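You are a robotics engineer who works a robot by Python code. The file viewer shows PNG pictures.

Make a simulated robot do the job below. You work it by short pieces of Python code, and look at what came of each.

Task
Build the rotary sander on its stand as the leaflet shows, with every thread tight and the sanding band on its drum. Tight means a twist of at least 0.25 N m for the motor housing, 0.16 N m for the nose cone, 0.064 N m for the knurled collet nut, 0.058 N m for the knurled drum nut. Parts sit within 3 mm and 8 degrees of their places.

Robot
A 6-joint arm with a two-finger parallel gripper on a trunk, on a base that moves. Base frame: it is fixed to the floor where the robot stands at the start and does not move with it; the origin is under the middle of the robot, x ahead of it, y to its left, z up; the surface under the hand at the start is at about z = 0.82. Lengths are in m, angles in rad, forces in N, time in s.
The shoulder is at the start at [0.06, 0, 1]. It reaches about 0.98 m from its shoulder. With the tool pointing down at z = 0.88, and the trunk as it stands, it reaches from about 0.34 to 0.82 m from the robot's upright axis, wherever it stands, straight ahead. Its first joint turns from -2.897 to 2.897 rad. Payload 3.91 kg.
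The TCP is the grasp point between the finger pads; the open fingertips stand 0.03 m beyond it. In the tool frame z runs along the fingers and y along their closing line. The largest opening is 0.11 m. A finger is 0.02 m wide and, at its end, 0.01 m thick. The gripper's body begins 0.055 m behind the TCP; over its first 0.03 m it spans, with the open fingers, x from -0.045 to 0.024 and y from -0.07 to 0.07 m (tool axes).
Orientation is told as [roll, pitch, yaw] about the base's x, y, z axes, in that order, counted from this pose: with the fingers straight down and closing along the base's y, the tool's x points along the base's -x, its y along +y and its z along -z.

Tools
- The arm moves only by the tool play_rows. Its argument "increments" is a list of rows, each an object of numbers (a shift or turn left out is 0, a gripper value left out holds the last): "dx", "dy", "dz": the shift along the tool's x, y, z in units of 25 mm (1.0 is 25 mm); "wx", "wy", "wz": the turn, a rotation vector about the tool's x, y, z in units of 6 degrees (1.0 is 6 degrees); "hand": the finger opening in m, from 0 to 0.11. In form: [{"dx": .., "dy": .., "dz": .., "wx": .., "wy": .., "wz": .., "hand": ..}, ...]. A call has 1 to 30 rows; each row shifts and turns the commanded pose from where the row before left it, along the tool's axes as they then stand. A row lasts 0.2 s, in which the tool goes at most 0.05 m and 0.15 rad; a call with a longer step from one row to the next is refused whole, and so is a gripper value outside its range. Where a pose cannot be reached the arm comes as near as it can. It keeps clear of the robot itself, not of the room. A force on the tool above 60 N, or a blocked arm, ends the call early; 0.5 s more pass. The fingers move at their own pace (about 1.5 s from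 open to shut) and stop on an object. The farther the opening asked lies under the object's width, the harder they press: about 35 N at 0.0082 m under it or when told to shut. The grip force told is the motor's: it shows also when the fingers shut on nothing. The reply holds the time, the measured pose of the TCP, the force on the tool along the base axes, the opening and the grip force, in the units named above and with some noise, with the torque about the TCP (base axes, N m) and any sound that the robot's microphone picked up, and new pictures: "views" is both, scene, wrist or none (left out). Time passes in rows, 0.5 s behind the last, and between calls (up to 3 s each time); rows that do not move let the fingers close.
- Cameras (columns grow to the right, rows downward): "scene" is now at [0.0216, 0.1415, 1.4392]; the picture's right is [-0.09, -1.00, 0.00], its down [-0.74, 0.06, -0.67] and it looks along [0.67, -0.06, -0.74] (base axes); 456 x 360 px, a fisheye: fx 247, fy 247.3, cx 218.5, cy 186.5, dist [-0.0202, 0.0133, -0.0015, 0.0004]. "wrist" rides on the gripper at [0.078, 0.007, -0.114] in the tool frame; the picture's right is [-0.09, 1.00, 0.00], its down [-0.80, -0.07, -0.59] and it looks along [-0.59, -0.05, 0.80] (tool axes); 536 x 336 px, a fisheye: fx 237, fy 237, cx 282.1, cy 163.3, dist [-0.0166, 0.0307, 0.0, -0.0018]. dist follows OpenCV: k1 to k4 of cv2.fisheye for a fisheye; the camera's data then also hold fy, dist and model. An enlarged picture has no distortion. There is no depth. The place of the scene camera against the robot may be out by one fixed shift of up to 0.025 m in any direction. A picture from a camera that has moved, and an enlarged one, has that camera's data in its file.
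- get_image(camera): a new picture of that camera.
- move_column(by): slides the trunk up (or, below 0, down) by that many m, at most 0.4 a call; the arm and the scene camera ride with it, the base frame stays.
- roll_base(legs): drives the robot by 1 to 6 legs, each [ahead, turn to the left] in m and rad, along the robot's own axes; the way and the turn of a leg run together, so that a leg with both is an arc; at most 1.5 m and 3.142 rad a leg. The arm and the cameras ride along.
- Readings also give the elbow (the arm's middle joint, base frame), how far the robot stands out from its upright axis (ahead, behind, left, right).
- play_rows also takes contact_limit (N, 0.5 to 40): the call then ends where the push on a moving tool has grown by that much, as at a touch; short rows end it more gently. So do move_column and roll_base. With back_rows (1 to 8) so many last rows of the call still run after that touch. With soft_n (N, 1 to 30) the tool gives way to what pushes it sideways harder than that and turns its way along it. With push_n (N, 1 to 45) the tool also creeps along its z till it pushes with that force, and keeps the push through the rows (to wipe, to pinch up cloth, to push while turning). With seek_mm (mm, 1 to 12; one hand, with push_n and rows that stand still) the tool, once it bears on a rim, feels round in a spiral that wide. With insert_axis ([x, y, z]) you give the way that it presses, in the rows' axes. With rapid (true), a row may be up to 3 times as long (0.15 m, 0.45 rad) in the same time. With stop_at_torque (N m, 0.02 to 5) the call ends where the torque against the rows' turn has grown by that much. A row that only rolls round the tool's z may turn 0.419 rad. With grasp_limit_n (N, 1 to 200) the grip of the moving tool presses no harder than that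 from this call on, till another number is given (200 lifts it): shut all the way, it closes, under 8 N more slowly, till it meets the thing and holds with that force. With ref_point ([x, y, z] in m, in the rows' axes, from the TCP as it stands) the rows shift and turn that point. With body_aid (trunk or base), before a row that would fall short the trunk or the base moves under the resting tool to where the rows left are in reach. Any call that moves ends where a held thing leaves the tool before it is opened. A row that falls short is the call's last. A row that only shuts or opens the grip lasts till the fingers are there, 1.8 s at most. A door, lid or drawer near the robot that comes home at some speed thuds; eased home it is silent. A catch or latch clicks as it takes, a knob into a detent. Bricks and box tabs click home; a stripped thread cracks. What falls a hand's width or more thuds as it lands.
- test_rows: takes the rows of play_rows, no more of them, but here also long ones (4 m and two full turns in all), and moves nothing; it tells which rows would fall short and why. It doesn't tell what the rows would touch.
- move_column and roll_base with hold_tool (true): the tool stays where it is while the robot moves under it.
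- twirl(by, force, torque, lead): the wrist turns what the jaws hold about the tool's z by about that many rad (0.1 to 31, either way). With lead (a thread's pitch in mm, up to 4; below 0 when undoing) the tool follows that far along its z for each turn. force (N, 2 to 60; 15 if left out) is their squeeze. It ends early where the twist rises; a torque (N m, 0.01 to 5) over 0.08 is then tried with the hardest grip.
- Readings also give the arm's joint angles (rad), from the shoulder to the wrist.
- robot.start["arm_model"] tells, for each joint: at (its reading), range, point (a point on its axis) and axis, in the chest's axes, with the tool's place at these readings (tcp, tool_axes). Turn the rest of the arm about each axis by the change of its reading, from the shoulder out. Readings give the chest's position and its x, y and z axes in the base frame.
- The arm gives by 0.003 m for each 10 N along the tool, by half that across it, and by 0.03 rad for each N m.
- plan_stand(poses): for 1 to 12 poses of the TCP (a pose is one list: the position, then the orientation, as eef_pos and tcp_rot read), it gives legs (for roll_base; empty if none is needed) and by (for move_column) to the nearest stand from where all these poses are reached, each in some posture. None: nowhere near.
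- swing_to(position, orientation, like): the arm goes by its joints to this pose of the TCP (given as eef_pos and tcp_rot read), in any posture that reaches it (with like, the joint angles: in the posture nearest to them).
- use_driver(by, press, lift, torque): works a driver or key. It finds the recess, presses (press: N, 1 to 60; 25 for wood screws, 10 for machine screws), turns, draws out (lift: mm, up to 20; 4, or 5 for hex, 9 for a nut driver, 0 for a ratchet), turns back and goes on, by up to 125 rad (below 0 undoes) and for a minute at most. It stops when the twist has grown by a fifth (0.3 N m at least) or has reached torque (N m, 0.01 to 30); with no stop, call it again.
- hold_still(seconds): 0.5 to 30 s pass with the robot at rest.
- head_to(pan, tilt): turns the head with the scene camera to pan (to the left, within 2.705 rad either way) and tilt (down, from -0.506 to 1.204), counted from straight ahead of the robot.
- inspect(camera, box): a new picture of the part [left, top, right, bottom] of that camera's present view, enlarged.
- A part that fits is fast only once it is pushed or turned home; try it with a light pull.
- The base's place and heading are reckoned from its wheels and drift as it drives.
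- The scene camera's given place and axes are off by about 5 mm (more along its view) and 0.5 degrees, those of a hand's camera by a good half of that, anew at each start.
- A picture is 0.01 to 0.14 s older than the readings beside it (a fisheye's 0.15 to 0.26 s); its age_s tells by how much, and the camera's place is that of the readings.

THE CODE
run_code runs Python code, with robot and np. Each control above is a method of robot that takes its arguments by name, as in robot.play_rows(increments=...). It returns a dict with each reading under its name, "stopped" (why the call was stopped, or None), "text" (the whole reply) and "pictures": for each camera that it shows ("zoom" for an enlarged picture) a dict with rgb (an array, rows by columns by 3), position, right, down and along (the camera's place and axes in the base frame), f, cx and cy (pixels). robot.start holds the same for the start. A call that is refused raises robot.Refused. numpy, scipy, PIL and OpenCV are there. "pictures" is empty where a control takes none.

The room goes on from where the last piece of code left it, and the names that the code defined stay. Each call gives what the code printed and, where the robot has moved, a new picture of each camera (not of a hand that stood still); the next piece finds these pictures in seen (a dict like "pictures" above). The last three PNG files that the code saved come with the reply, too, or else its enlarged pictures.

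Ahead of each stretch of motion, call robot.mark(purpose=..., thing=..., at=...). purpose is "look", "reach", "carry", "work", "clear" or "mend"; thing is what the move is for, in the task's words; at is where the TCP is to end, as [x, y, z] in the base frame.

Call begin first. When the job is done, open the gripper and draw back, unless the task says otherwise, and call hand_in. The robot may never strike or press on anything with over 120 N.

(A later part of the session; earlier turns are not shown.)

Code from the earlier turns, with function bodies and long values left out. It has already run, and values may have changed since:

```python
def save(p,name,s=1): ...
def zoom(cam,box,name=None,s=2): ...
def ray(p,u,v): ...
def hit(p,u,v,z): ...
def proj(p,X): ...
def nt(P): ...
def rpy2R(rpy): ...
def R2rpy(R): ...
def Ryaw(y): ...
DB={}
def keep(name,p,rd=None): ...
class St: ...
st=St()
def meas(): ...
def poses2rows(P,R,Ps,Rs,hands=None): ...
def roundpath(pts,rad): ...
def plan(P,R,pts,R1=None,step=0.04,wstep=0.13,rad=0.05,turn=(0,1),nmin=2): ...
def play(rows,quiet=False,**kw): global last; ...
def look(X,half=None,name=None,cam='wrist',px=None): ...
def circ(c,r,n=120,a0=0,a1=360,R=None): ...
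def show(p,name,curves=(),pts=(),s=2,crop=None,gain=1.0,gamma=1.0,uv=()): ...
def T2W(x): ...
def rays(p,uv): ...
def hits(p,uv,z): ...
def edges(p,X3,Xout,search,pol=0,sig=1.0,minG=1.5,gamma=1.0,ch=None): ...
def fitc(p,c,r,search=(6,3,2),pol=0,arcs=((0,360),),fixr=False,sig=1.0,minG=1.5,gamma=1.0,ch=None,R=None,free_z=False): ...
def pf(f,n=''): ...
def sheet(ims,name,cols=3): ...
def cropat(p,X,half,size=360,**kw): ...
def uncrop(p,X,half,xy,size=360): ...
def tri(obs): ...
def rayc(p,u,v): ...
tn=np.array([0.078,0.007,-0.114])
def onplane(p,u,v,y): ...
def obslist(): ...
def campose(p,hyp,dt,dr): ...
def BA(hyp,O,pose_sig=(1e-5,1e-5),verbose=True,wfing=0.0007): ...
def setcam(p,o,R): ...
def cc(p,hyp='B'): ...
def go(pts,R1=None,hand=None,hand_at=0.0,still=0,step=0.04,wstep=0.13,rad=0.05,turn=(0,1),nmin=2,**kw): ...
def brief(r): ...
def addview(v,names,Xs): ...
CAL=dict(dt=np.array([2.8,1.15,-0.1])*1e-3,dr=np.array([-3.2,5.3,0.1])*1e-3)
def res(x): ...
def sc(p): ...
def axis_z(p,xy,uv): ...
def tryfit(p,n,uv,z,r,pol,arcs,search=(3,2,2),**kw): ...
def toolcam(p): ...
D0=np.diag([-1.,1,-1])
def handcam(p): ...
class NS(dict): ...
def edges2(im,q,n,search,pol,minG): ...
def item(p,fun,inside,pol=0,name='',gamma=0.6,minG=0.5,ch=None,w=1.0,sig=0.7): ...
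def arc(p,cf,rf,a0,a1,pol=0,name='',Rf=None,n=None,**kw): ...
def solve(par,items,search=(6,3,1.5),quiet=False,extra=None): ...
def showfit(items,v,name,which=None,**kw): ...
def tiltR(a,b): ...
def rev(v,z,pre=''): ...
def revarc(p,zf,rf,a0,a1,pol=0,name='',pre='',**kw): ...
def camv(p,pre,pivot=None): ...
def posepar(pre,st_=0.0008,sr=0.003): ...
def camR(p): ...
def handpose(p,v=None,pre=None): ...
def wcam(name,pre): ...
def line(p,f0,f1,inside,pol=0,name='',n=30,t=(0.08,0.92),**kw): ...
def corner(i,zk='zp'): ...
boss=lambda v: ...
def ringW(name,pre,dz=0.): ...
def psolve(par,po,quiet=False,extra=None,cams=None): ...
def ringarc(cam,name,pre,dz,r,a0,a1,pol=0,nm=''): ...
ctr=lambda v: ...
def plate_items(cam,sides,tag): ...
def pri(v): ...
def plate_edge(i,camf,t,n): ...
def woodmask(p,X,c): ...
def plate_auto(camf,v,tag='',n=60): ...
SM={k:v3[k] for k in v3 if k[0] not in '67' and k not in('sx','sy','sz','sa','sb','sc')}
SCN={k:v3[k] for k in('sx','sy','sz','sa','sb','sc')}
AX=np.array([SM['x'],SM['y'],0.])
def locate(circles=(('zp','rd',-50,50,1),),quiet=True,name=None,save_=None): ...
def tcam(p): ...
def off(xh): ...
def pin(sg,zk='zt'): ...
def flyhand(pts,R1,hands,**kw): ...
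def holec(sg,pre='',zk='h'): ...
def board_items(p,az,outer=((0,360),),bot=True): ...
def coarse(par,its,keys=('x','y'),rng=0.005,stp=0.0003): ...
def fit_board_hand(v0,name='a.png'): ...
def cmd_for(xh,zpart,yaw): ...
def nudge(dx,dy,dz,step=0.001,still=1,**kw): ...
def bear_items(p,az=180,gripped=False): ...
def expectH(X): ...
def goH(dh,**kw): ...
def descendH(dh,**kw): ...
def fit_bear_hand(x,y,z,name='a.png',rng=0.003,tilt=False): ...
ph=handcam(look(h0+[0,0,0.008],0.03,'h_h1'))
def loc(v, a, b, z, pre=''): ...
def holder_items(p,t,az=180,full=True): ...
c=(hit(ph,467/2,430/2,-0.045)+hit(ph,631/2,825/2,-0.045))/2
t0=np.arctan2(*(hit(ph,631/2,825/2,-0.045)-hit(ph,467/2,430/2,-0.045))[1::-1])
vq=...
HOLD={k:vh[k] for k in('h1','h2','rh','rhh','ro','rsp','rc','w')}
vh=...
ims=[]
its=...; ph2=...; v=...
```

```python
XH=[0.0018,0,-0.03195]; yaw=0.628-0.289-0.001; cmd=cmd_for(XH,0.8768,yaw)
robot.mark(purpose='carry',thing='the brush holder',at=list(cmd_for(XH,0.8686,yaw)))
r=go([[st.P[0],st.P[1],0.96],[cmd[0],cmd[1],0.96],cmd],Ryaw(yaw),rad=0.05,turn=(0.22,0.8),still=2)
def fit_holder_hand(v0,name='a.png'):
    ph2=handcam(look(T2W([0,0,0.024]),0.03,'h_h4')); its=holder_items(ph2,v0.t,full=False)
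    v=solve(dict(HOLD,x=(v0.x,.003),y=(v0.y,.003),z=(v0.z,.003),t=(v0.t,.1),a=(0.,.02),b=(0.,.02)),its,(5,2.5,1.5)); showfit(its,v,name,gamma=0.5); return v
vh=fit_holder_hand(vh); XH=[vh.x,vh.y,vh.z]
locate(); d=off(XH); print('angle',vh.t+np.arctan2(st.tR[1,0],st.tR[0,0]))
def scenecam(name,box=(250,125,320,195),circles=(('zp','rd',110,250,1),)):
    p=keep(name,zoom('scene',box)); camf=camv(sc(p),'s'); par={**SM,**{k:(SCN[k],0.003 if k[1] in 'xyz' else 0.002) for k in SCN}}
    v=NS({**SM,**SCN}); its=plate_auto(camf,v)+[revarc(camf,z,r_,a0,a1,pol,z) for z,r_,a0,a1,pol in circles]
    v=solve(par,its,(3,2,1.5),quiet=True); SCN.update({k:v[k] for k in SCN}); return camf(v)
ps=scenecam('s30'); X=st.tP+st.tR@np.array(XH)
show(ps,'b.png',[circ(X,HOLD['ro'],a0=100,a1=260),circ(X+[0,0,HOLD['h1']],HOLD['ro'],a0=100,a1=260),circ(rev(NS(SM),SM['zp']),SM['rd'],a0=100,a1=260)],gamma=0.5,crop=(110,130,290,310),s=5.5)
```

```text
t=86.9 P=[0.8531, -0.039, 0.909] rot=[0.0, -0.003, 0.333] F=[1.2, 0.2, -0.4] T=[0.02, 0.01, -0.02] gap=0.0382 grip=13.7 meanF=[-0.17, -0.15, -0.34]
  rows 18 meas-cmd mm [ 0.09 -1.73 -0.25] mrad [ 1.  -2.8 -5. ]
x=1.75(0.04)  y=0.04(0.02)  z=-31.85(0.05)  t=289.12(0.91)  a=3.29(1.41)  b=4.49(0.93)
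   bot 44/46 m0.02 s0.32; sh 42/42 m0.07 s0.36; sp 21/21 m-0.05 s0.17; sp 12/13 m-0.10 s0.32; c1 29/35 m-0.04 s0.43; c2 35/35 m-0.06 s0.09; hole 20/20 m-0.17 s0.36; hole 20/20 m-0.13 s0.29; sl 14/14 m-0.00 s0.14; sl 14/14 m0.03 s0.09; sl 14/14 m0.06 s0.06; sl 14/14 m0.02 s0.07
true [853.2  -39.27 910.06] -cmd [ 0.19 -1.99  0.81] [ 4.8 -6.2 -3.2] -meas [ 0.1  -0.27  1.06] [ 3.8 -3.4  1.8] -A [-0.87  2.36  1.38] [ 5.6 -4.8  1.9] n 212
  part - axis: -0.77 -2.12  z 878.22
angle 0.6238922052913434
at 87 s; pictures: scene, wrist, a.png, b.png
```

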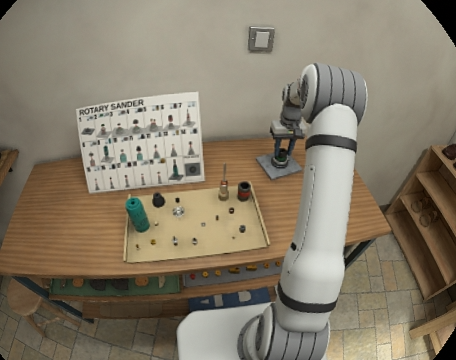

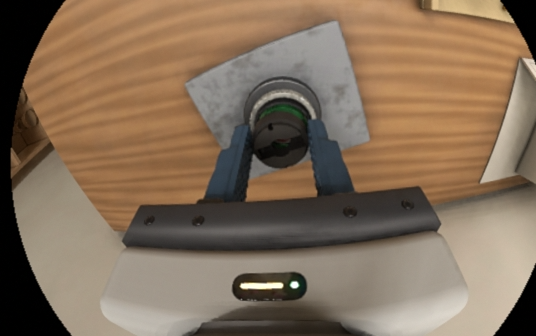

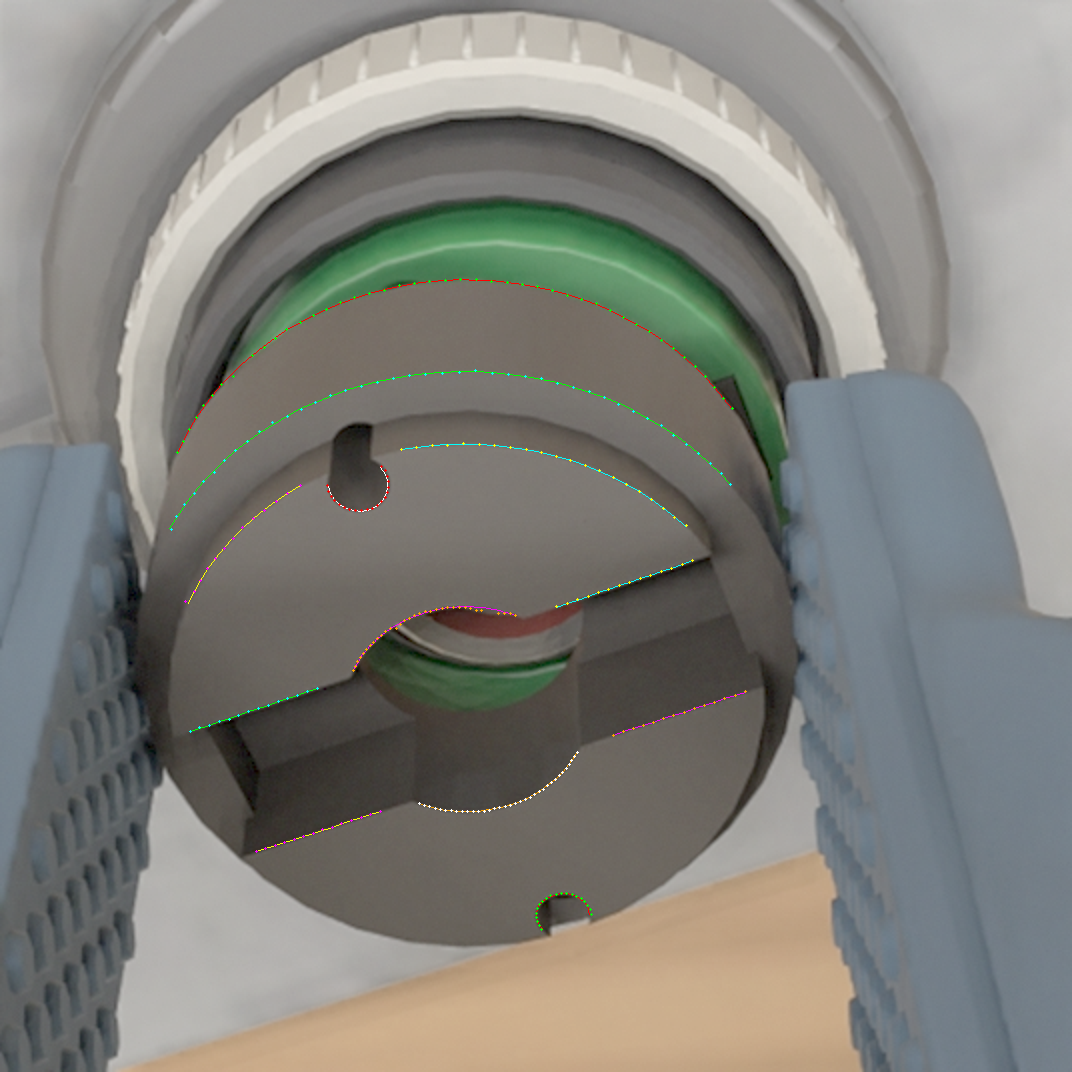

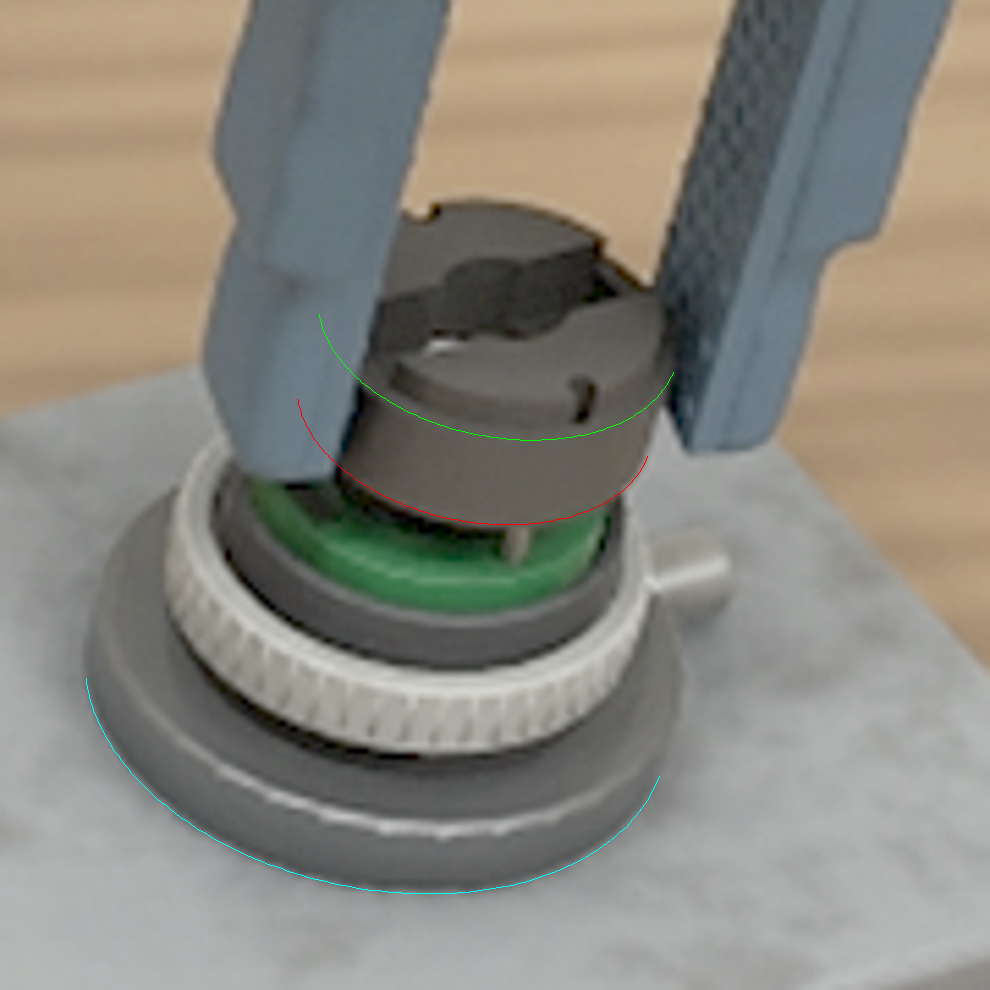

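```python
def scale_fit(ps,XH,arcs,Rp=None,search=(2,1.5),name=None):
    """size k of a held part, from the scene picture; arcs: (dz, r, a0, a1, pol)"""
    o=st.tP+st.tR@D0@(tn+CAL['dt']); Rp=st.tR if Rp is None else Rp; X=st.tP+st.tR@np.array(XH)
    its=[arc(ps,lambda v,dz=dz:o+v.k*(X+Rp@[0,0,dz]-o),lambda v,r_=r_:v.k*r_,a0,a1,pol,'sc',gamma=0.7) for dz,r_,a0,a1,pol in arcs]
    v=solve(dict(k=(1.,0.02)),its,search); 
    if name: u=proj(ps,X); showfit(its,v,name,crop=(u[0]-70,u[1]-90,u[0]+70,u[1]+50),s=6,gamma=0.5)
    return v.k
k=scale_fit(ps,XH,[(0,HOLD['ro'],150,240,0),(HOLD['h2'],HOLD['rsp'],-40,20,0),(HOLD['h1'],HOLD['ro'],150,220,0)])
r=nudge(-d[0]*0.85,-d[1]*0.85,-0.004)
locate(); d=off(XH)
```

```text
k=1006.88(0.67)
   sc 32/35 m0.17 s0.38; sc 22/23 m0.20 s0.15; sc 24/27 m-0.09 s0.16
t=88.8 P=[0.8538, -0.0359, 0.904] rot=[0.0, -0.001, 0.333] F=[-0.3, 0.5, 0.0] T=[-0.01, -0.01, -0.03] gap=0.0382 grip=13.1
  rows 9 meas-cmd mm [ 0.14 -0.43 -1.25] mrad [ 0.3 -0.9 -5. ]
true [854.44 -37.77 904.91] -cmd [ 0.78 -2.3  -0.34] [ 5.6 -5.1 -3.4] -meas [ 0.64 -1.87  0.91] [ 5.3 -4.2  1.6] -A [-0.11  0.49  0.21] [ 5.4 -3.9  2.4] n 217
  part - axis: 0.44 -0.60  z 873.06
at 89 s; pictures: scene, wrist, 295_zoom.png
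```

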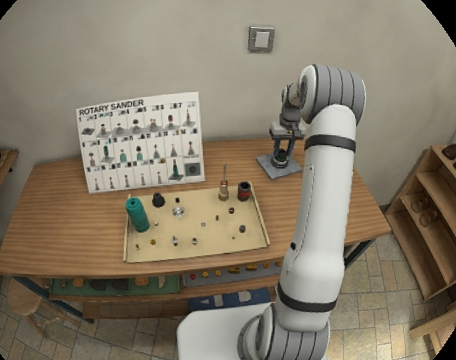

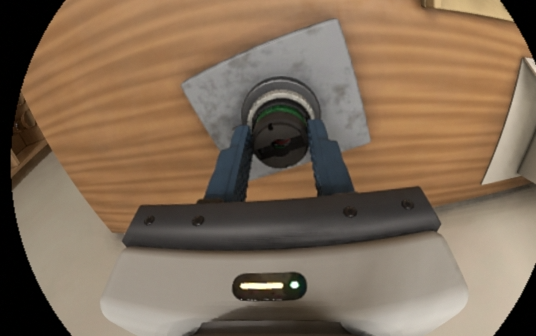

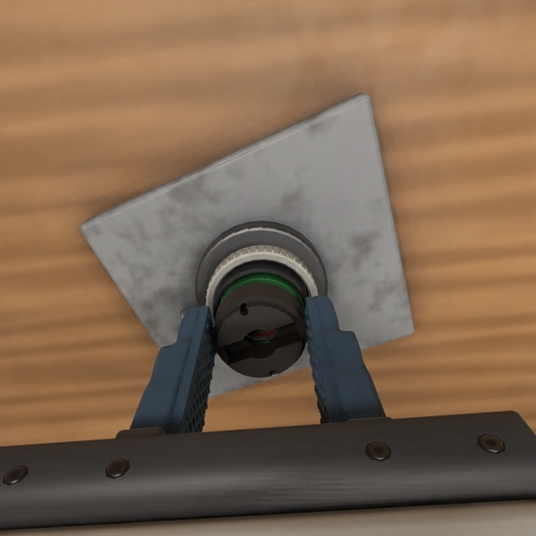

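```python
P1=st.P+[-0.00055,0.0004,0]
r=go([P1+[0,0,0.0001],P1+[0,0,-0.006]],step=0.0008,rad=0.0003,contact_limit=4,still=2)
vh2=fit_holder_hand(vh); locate(); d=off([vh2.x,vh2.y,vh2.z])
ps=scenecam('s31'); show(ps,'b.png',gamma=0.5,crop=(110,130,290,310),s=5.5)
```

```text
t=90.7 P=[0.8529, -0.0359, 0.9039] rot=[-0.008, -0.002, 0.338] F=[1.3, -1.5, 0.2] T=[-0.06, -0.01, 0.05] gap=0.0382 grip=13.0 STOP:stopped in row 7: the force on the tool changed by as much as was asked; the commanded pose now lies on the row's line, as far along as the tool got
  rows 14 meas-cmd mm [-0.21 -0.83 -0.  ] mrad [-6.9 -4.5 -0. ]
x=1.72(0.04)  y=0.02(0.03)  z=-31.78(0.05)  t=288.33(0.96)  a=1.21(1.56)  b=4.65(0.95)
   bot 42/46 m0.02 s0.40; sh 42/42 m0.10 s0.25; sp 21/21 m-0.07 s0.20; sp 13/13 m-0.11 s0.19; c1 35/35 m0.01 s0.21; c2 35/35 m-0.05 s0.10; hole 20/20 m-0.09 s0.30; hole 18/20 m-0.16 s0.38; sl 14/14 m-0.01 s0.11; sl 14/14 m0.04 s0.21; sl 14/14 m0.10 s0.07; sl 14/14 m0.02 s0.09
true [854.05 -35.93 904.38] -cmd [ 0.94 -0.86  0.48] [ 2.3 -8.3 -1.8] -meas [ 1.15 -0.03  0.48] [ 9.1 -3.8 -1.8] -A [-0.43  0.88  0.59] [ 8.6 -4.1  2.7] n 216
  part - axis: 0.13 1.10  z 872.62
at 91 s; pictures: scene, wrist, a.png, b.png
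```

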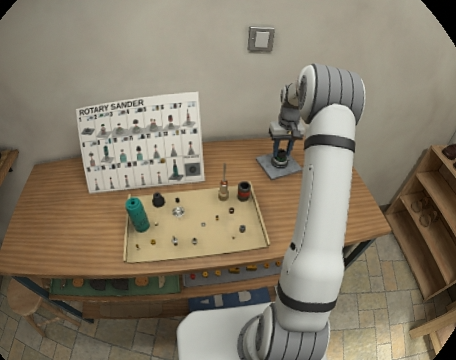

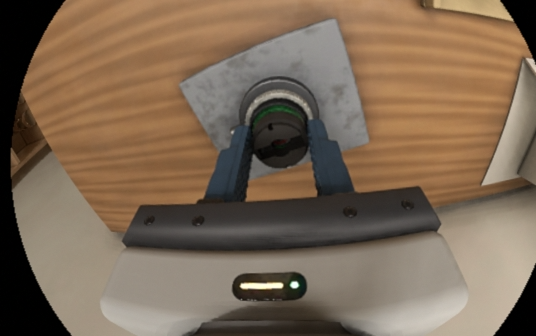

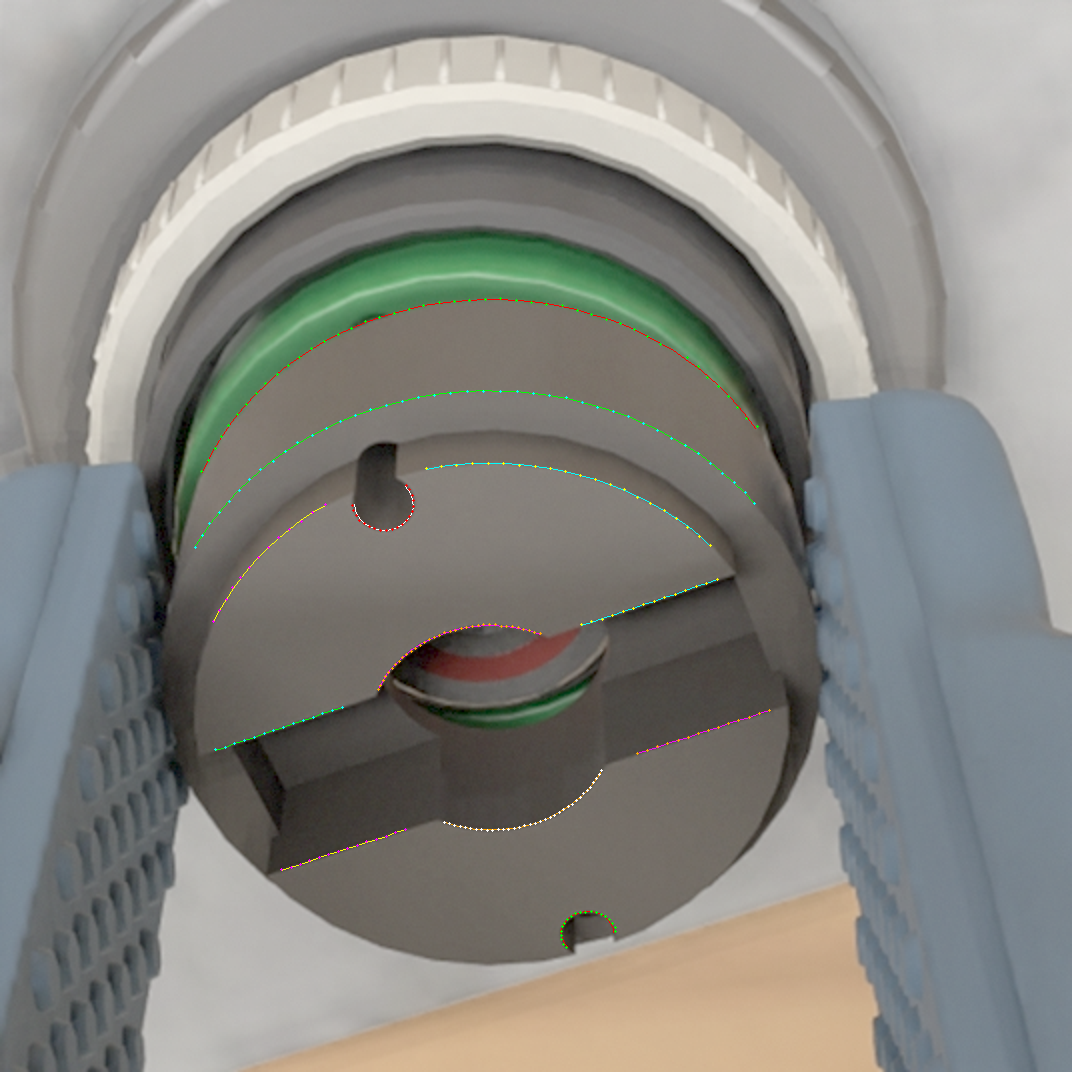

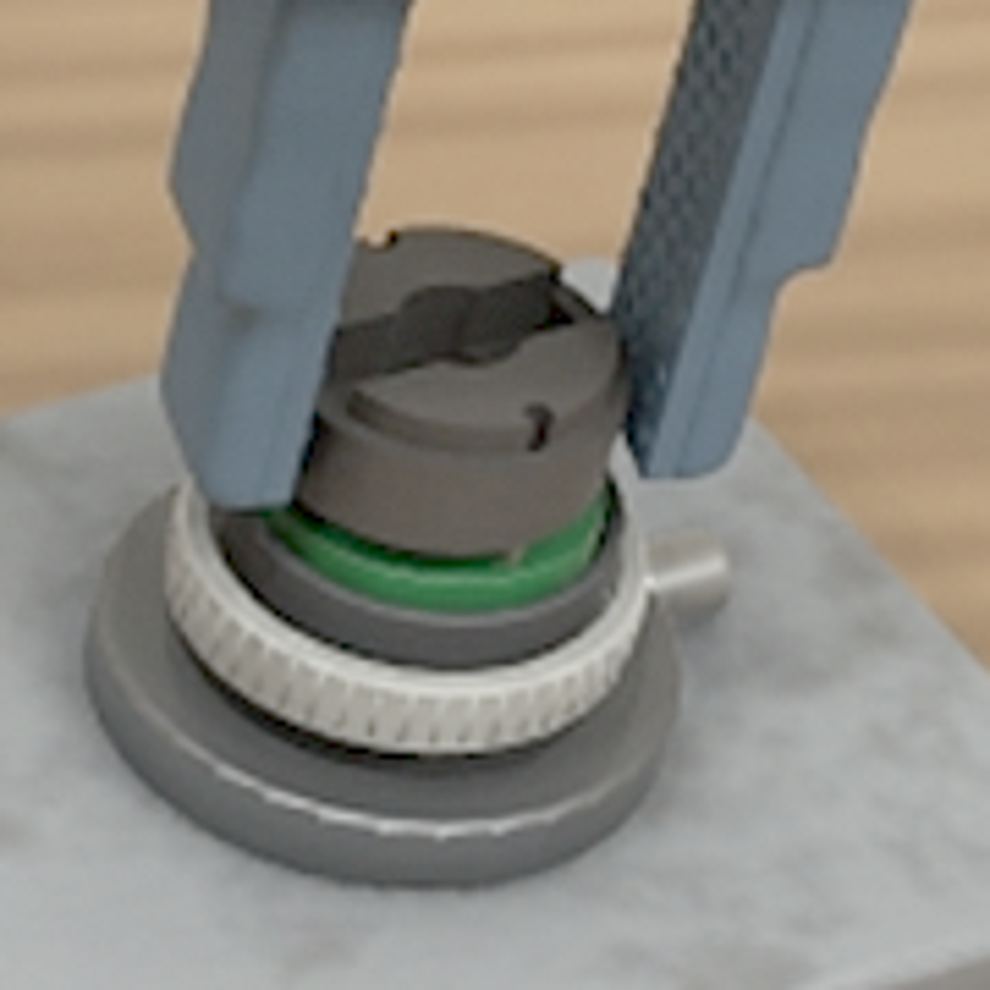

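```python
def step1(D,still=1,**kw):
    return go([st.P+np.array(D)],step=0.05,nmin=1,still=still,**kw)
r=step1([-0.0001,-0.0009,0.0])
locate(); d=off(XH)
```

```text
t=91.3 P=[0.8535, -0.0355, 0.9044] rot=[0.005, 0.004, 0.336] F=[0.2, -0.3, 0.3] T=[0.0, -0.01, 0.01] gap=0.0382 grip=13.4
  rows 2 meas-cmd mm [0.49 0.47 0.5 ] mrad [ 3.4  5.4 -2. ]
true [852.85 -34.98 905.05] -cmd [-0.16  0.99  1.15] [ 3.5 -8.3 -1.9] -meas [-0.65  0.52  0.65] [  0.1 -13.8   0.1] -A [-0.96  1.45  0.73] [  1.9 -15.    1.7] n 216
  part - axis: -1.05 2.12  z 873.21
at 91 s; pictures: scene, wrist, 306_zoom.png
```

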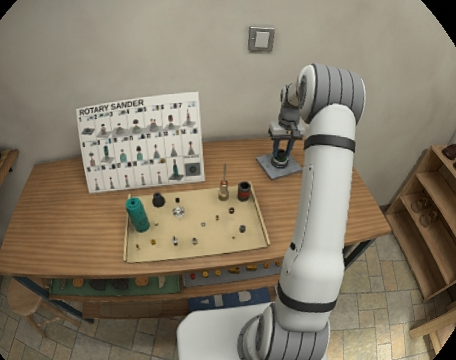

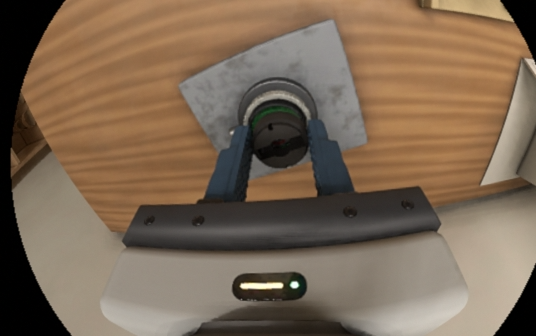

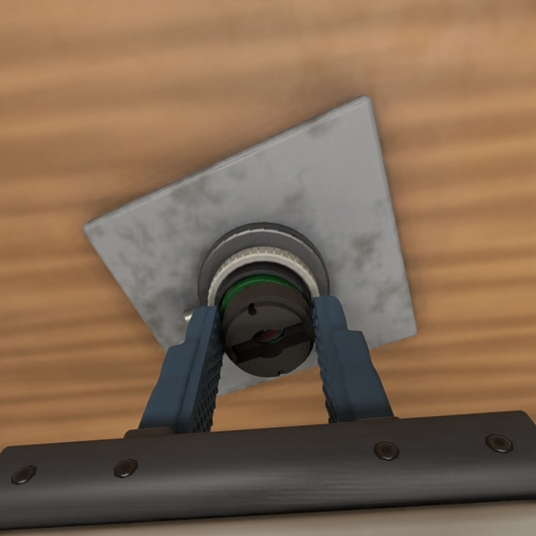

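```python
r=step1([0.0008,-0.0022,0.0004])
locate(); d=off(XH)
```

```text
t=91.7 P=[0.854, -0.0384, 0.9038] rot=[0.005, 0.005, 0.336] F=[0.7, 0.5, -0.9] T=[0.02, 0.01, -0.01] gap=0.0382 grip=13.4
  rows 2 meas-cmd mm [ 0.19 -0.23 -0.5 ] mrad [ 3.1  6.4 -2. ]
true [853.55 -35.43 904.77] -cmd [-0.27  2.74  0.47] [ 7.4  1.6 -1.2] -meas [-0.45  2.97  0.97] [ 4.3 -4.8  0.8] -A [-1.26  3.8   1.12] [ 5.6 -3.5  2.7] n 216
  part - axis: -0.67 1.80  z 872.92
at 92 s; pictures: scene, wrist, 310_zoom.png
```

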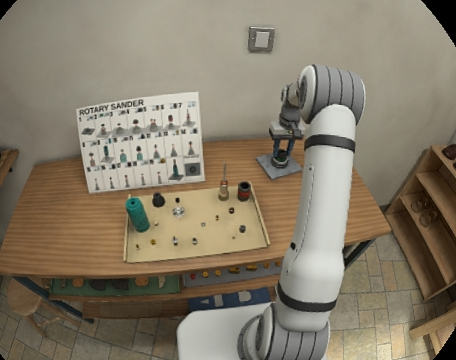

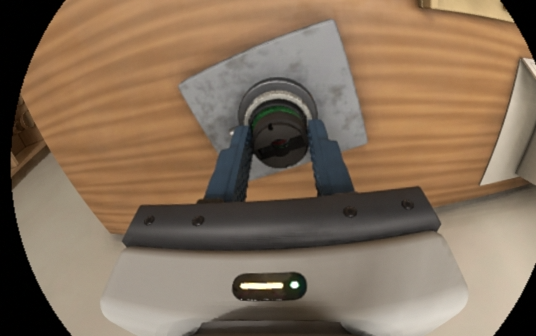

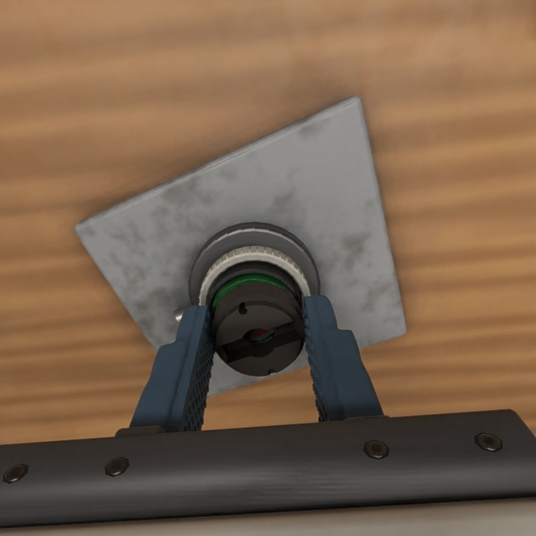

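```python
locate(); d=off(XH); print(DB[st.nm]['age_s'])
last=robot.hold_still(seconds=0.6); print(brief(last))
locate(); d=off(XH)
```

```text
true [853.54 -35.41 904.76] -cmd [-0.28  2.76  0.46] [ 7.1  1.4 -1.3] -meas [-0.46  2.99  0.96] [ 4.1 -5.   0.7] -A [-1.26  3.82  1.11] [ 5.4 -3.7  2.6] n 213
  part - axis: -0.68 1.81  z 872.91
0.235
t=92.3 P=[0.8539, -0.0382, 0.904] rot=[0.005, 0.004, 0.336] F=[-0.1, -0.4, -0.7] T=[0.01, 0.0, 0.01] gap=0.0382 grip=13.6 meanF=[0.14, 0.13, -0.07]
true [854.27 -37.81 904.35] -cmd [0.46 0.36 0.05] [ 7.3  1.5 -1.6] -meas [0.37 0.39 0.35] [ 3.9 -3.9  0.4] -A [-0.49  1.25  0.46] [ 6. -3.  2.] n 218
  part - axis: 0.06 -0.58  z 872.50
at 92 s; pictures: scene, wrist, 313_zoom.png, 316_zoom.png
```

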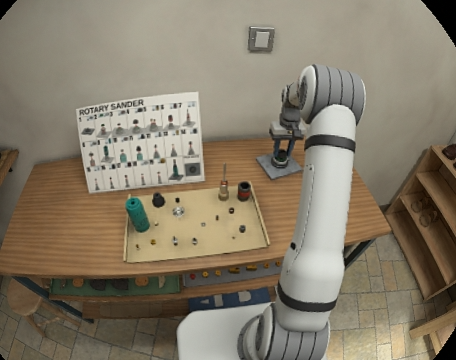

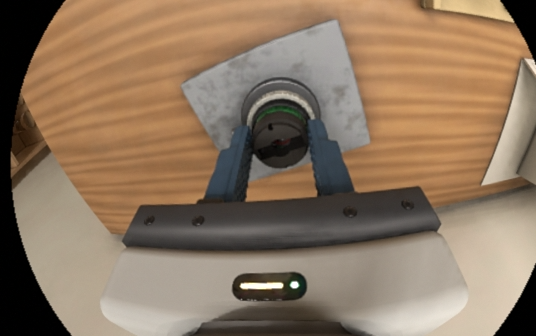

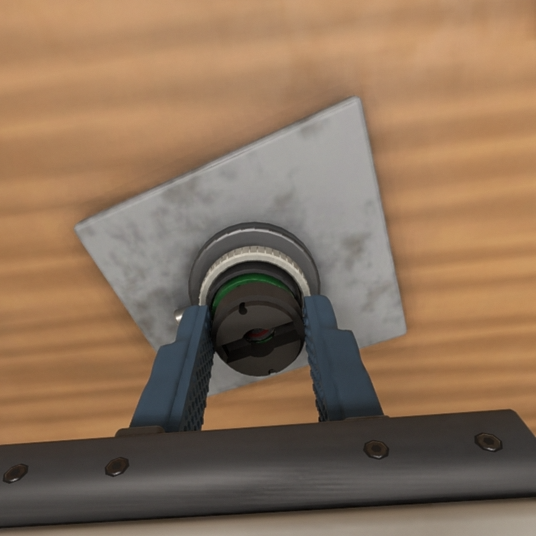

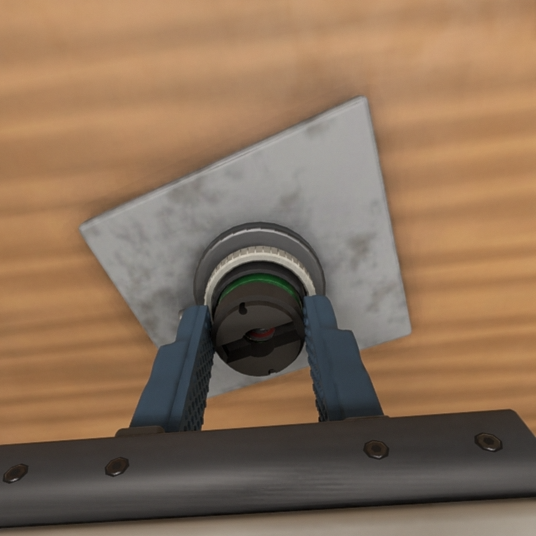

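```python
P1=st.P+[-0.0002,0.0003,0]
r=go([P1+[0,0,-0.0003],P1+[0,0,-0.0022]],step=0.001,rad=0.0003,still=4)
locate(); d=off(XH)
```

```text
t=94.0 P=[0.8541, -0.0378, 0.9032] rot=[0.005, 0.005, 0.336] F=[-1.1, 1.2, -0.3] T=[0.06, 0.0, 0.03] gap=0.0382 grip=13.3 meanF=[-0.74, 1.41, -0.44]
  rows 8 meas-cmd mm [0.49 0.07 1.1 ] mrad [ 3.1  6.4 -2. ]
true [854.49 -37.84 903.  ] -cmd [0.88 0.03 0.89] [ 8.4  2.3 -0.7] -meas [ 0.39 -0.04 -0.2 ] [ 5.3 -4.   1.3] -A [-1.17  0.92  1.24] [ 6.8 -5.3  0.6] n 220
  part - axis: 0.25 -0.58  z 871.14
at 94 s; pictures: scene, wrist, 320_zoom.png
```

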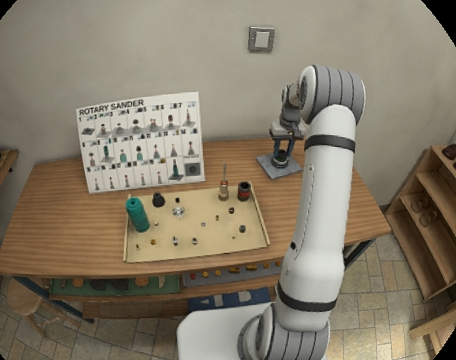

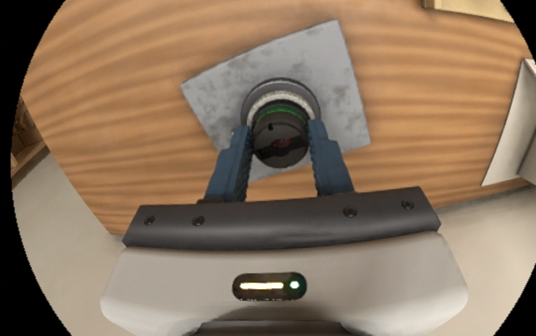

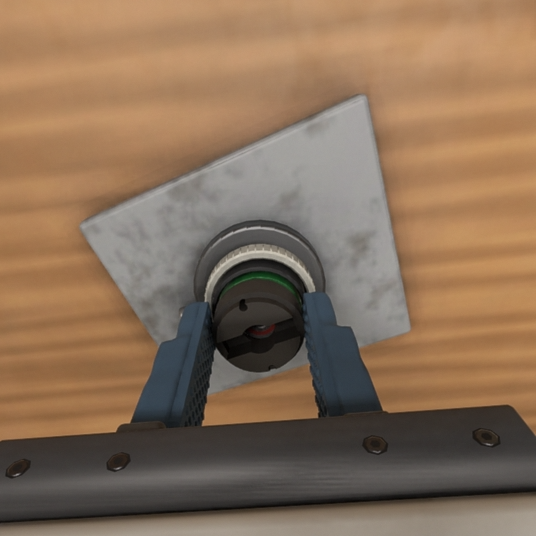

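```python
r=go([st.P+[-0.00025,0.0004,-0.0036]],step=0.001,still=4)
vh2=fit_holder_hand(vh); locate(); d=off([vh2.x,vh2.y,vh2.z])
ps=scenecam('s31'); show(ps,'b.png',gamma=0.5,crop=(110,130,290,310),s=5.5)
```

```text
t=96.1 P=[0.8547, -0.0385, 0.8998] rot=[0.003, 0.004, 0.336] F=[-0.2, -0.2, 1.8] T=[0.0, -0.04, 0.0] gap=0.0382 grip=13.8 meanF=[-0.02, 0.64, 2.41]
  rows 10 meas-cmd mm [ 1.34 -1.03  1.3 ] mrad [ 1.5  4.8 -2. ]
x=1.66(0.05)  y=0.06(0.03)  z=-31.72(0.06)  t=289.07(1.10)  a=2.87(1.92)  b=6.14(1.09)
   bot 31/46 m-0.20 s0.65; sh 41/42 m0.21 s0.36; sp 21/21 m0.03 s0.21; sp 13/13 m-0.10 s0.22; c1 35/35 m-0.18 s0.22; c2 35/35 m-0.10 s0.09; hole 20/20 m-0.16 s0.35; hole 19/20 m-0.18 s0.38; sl 14/14 m0.05 s0.11; sl 14/14 m0.05 s0.15; sl 14/14 m0.06 s0.07; sl 14/14 m0.07 s0.09
true [853.89 -37.73 900.28] -cmd [ 0.53 -0.26  1.78] [ 7.2 -0.3 -1.4] -meas [-0.81  0.77  0.48] [ 5.7 -5.1  0.6] -A [-1.18  0.53 -0.06] [ 3.3 -4.7  2.1] n 229
  part - axis: -0.36 -0.52  z 868.57
at 96 s; pictures: scene, wrist, a.png, b.png
```

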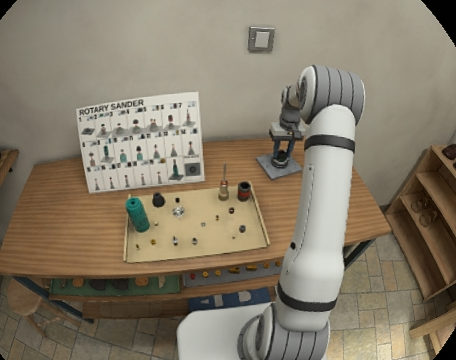

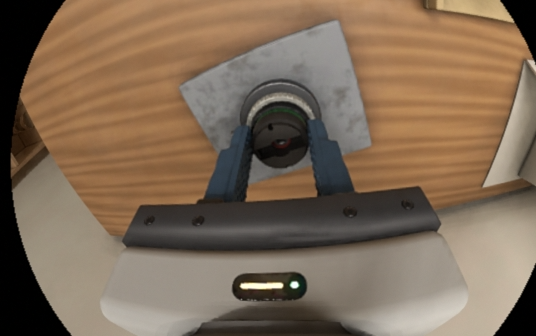

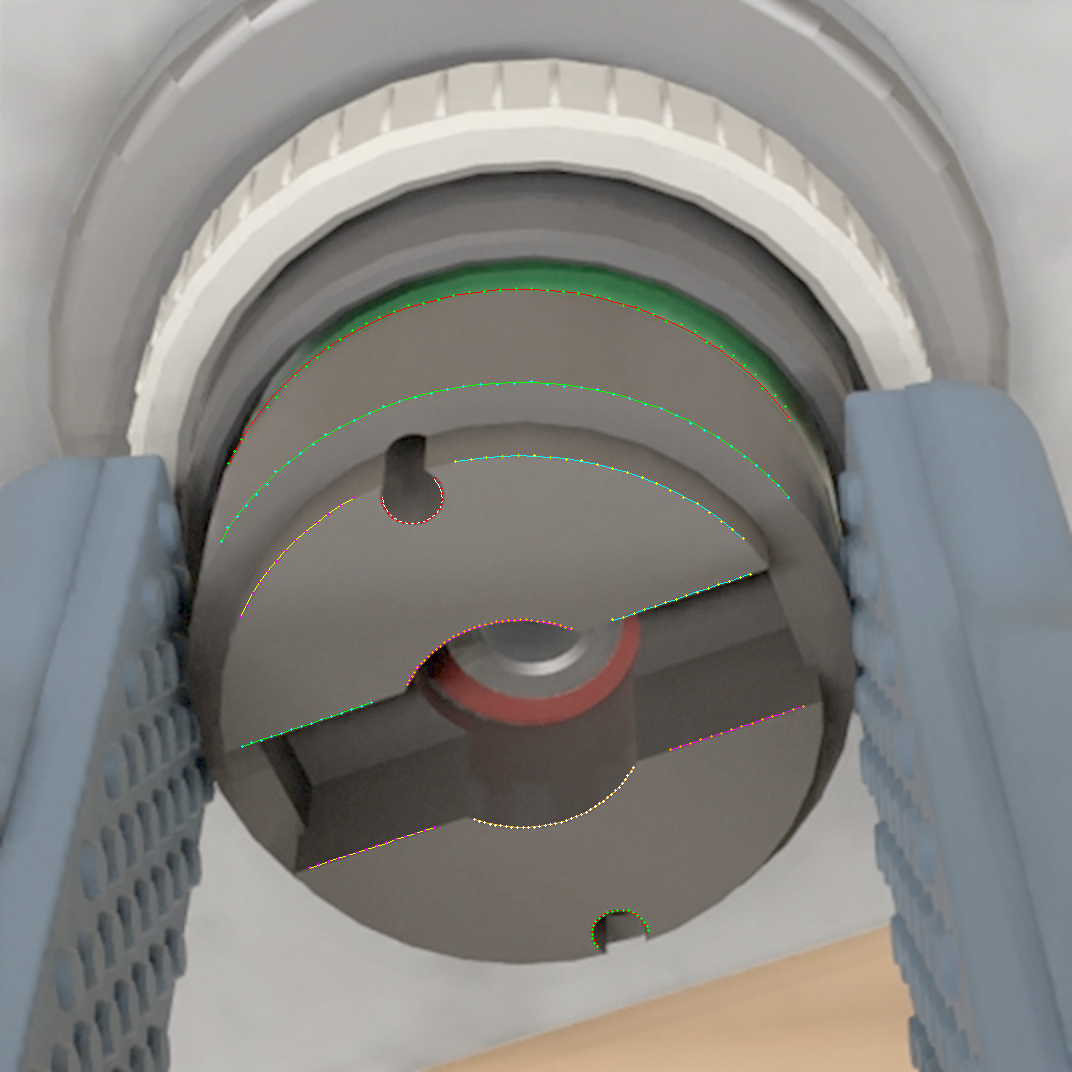

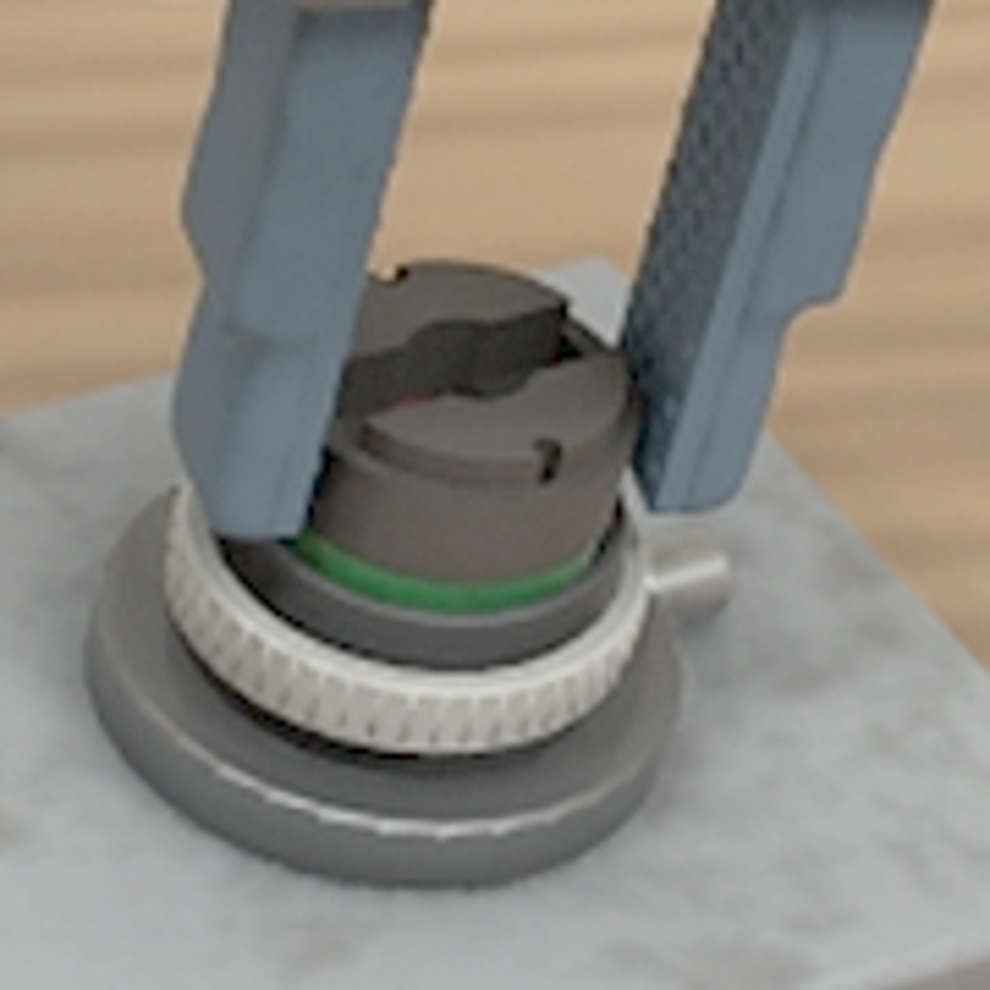

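```python
robot.mark(purpose='clear',thing='the brush holder',at=[0.854,-0.038,0.90])
r=play([{'hand':0.05},{'dx':0.},{'dx':0.}])
locate()
p=tcam(look(rev(NS(SM),0.88),0.027,'w_holder')); DB['w_holder']=p
its=holder_items(p,0.626,az=180+19,full=True)[1:]; kk=dict(gamma=0.5,minG=0.25)
its+=[line(p,lambda v:loc(v,-v.w,-v.L,v.h1),lambda v:loc(v,v.w,-v.L,v.h1),lambda v:rev(v,v.h1),0,'endL',n=12,t=(0.3,0.9),**kk),line(p,lambda v:loc(v,-v.w,v.L,v.h1),lambda v:loc(v,v.w,v.L,v.h1),lambda v:rev(v,v.h1),0,'endR',n=12,t=(0.3,0.9),**kk),
      line(p,lambda v:loc(v,v.w,-0.007,v.hf),lambda v:loc(v,v.w,-0.014,v.hf),lambda v:rev(v,v.h1),0,'flL',n=12,**kk),line(p,lambda v:loc(v,v.w,0.007,v.hf),lambda v:loc(v,v.w,0.014,v.hf),lambda v:rev(v,v.h1),0,'flR',n=12,**kk)]
HW=solve(dict(HOLD,x=(AX[0]-0.0003,.002),y=(AX[1]-0.0005,.002),z=(0.8686,.001),t=(0.626,.05),L=(0.0155,.001),hf=(0.006,.002)),its,(5,2.5,1.5)); showfit(its,HW,'a.png',gamma=0.5)
ims=[]
for nm in ('w4ring','w5ring','h_ring'):
    p=cc(DB[nm]); ims.append(cropat(p,[0.5625,0.1285,0.835],0.014,size=520,gamma=0.7))
sheet(ims,'b.png')
show(keep('L5',zoom('scene',[128,104,172,148])),'c.png')
```

```text
t=97.3 P=[0.854, -0.0381, 0.8978] rot=[0.003, 0.004, 0.336] F=[-0.1, -0.7, -0.2] T=[-0.01, 0.01, 0.01] gap=0.0503 grip=0.0 meanF=[-0.12, 0.05, 0.97]
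true [854.02 -37.65 898.84] -cmd [ 0.66 -0.18  0.34] [ 6.5 -0.4 -1.4] -meas [0.02 0.45 1.04] [ 5.  -5.2  0.6] -A [0.92 1.38 2.04] [ 7.6 -5.5  2.2] n 228
x=855.62(0.03)  y=-36.91(0.01)  z=868.27(0.05)  t=623.87(0.62)  L=15.67(0.01)  hf=7.11(0.03)
   sh 41/42 m0.16 s0.29; sp 22/22 m0.11 s0.24; sp 11/12 m-0.05 s0.31; c1 35/35 m-0.11 s0.21; c2 35/35 m-0.07 s0.10; hole 20/20 m-0.16 s0.35; hole 19/20 m-0.15 s0.36; shf 12/13 m-0.07 s0.38; shf 13/13 m-0.13 s0.26; sl 14/14 m0.03 s0.10; sl 14/14 m0.04 s0.14; sl 14/14 m0.10 s0.07; sl 14/14 m0.04 s0.07; endL 12/12 m-0.00 s0.09; endR 12/12 m0.01 s0.09; flL 12/12 m0.03 s0.13; flR 12/12 m-0.02 s0.17
at 97 s; pictures: scene, wrist, a.png, b.png, c.png
```

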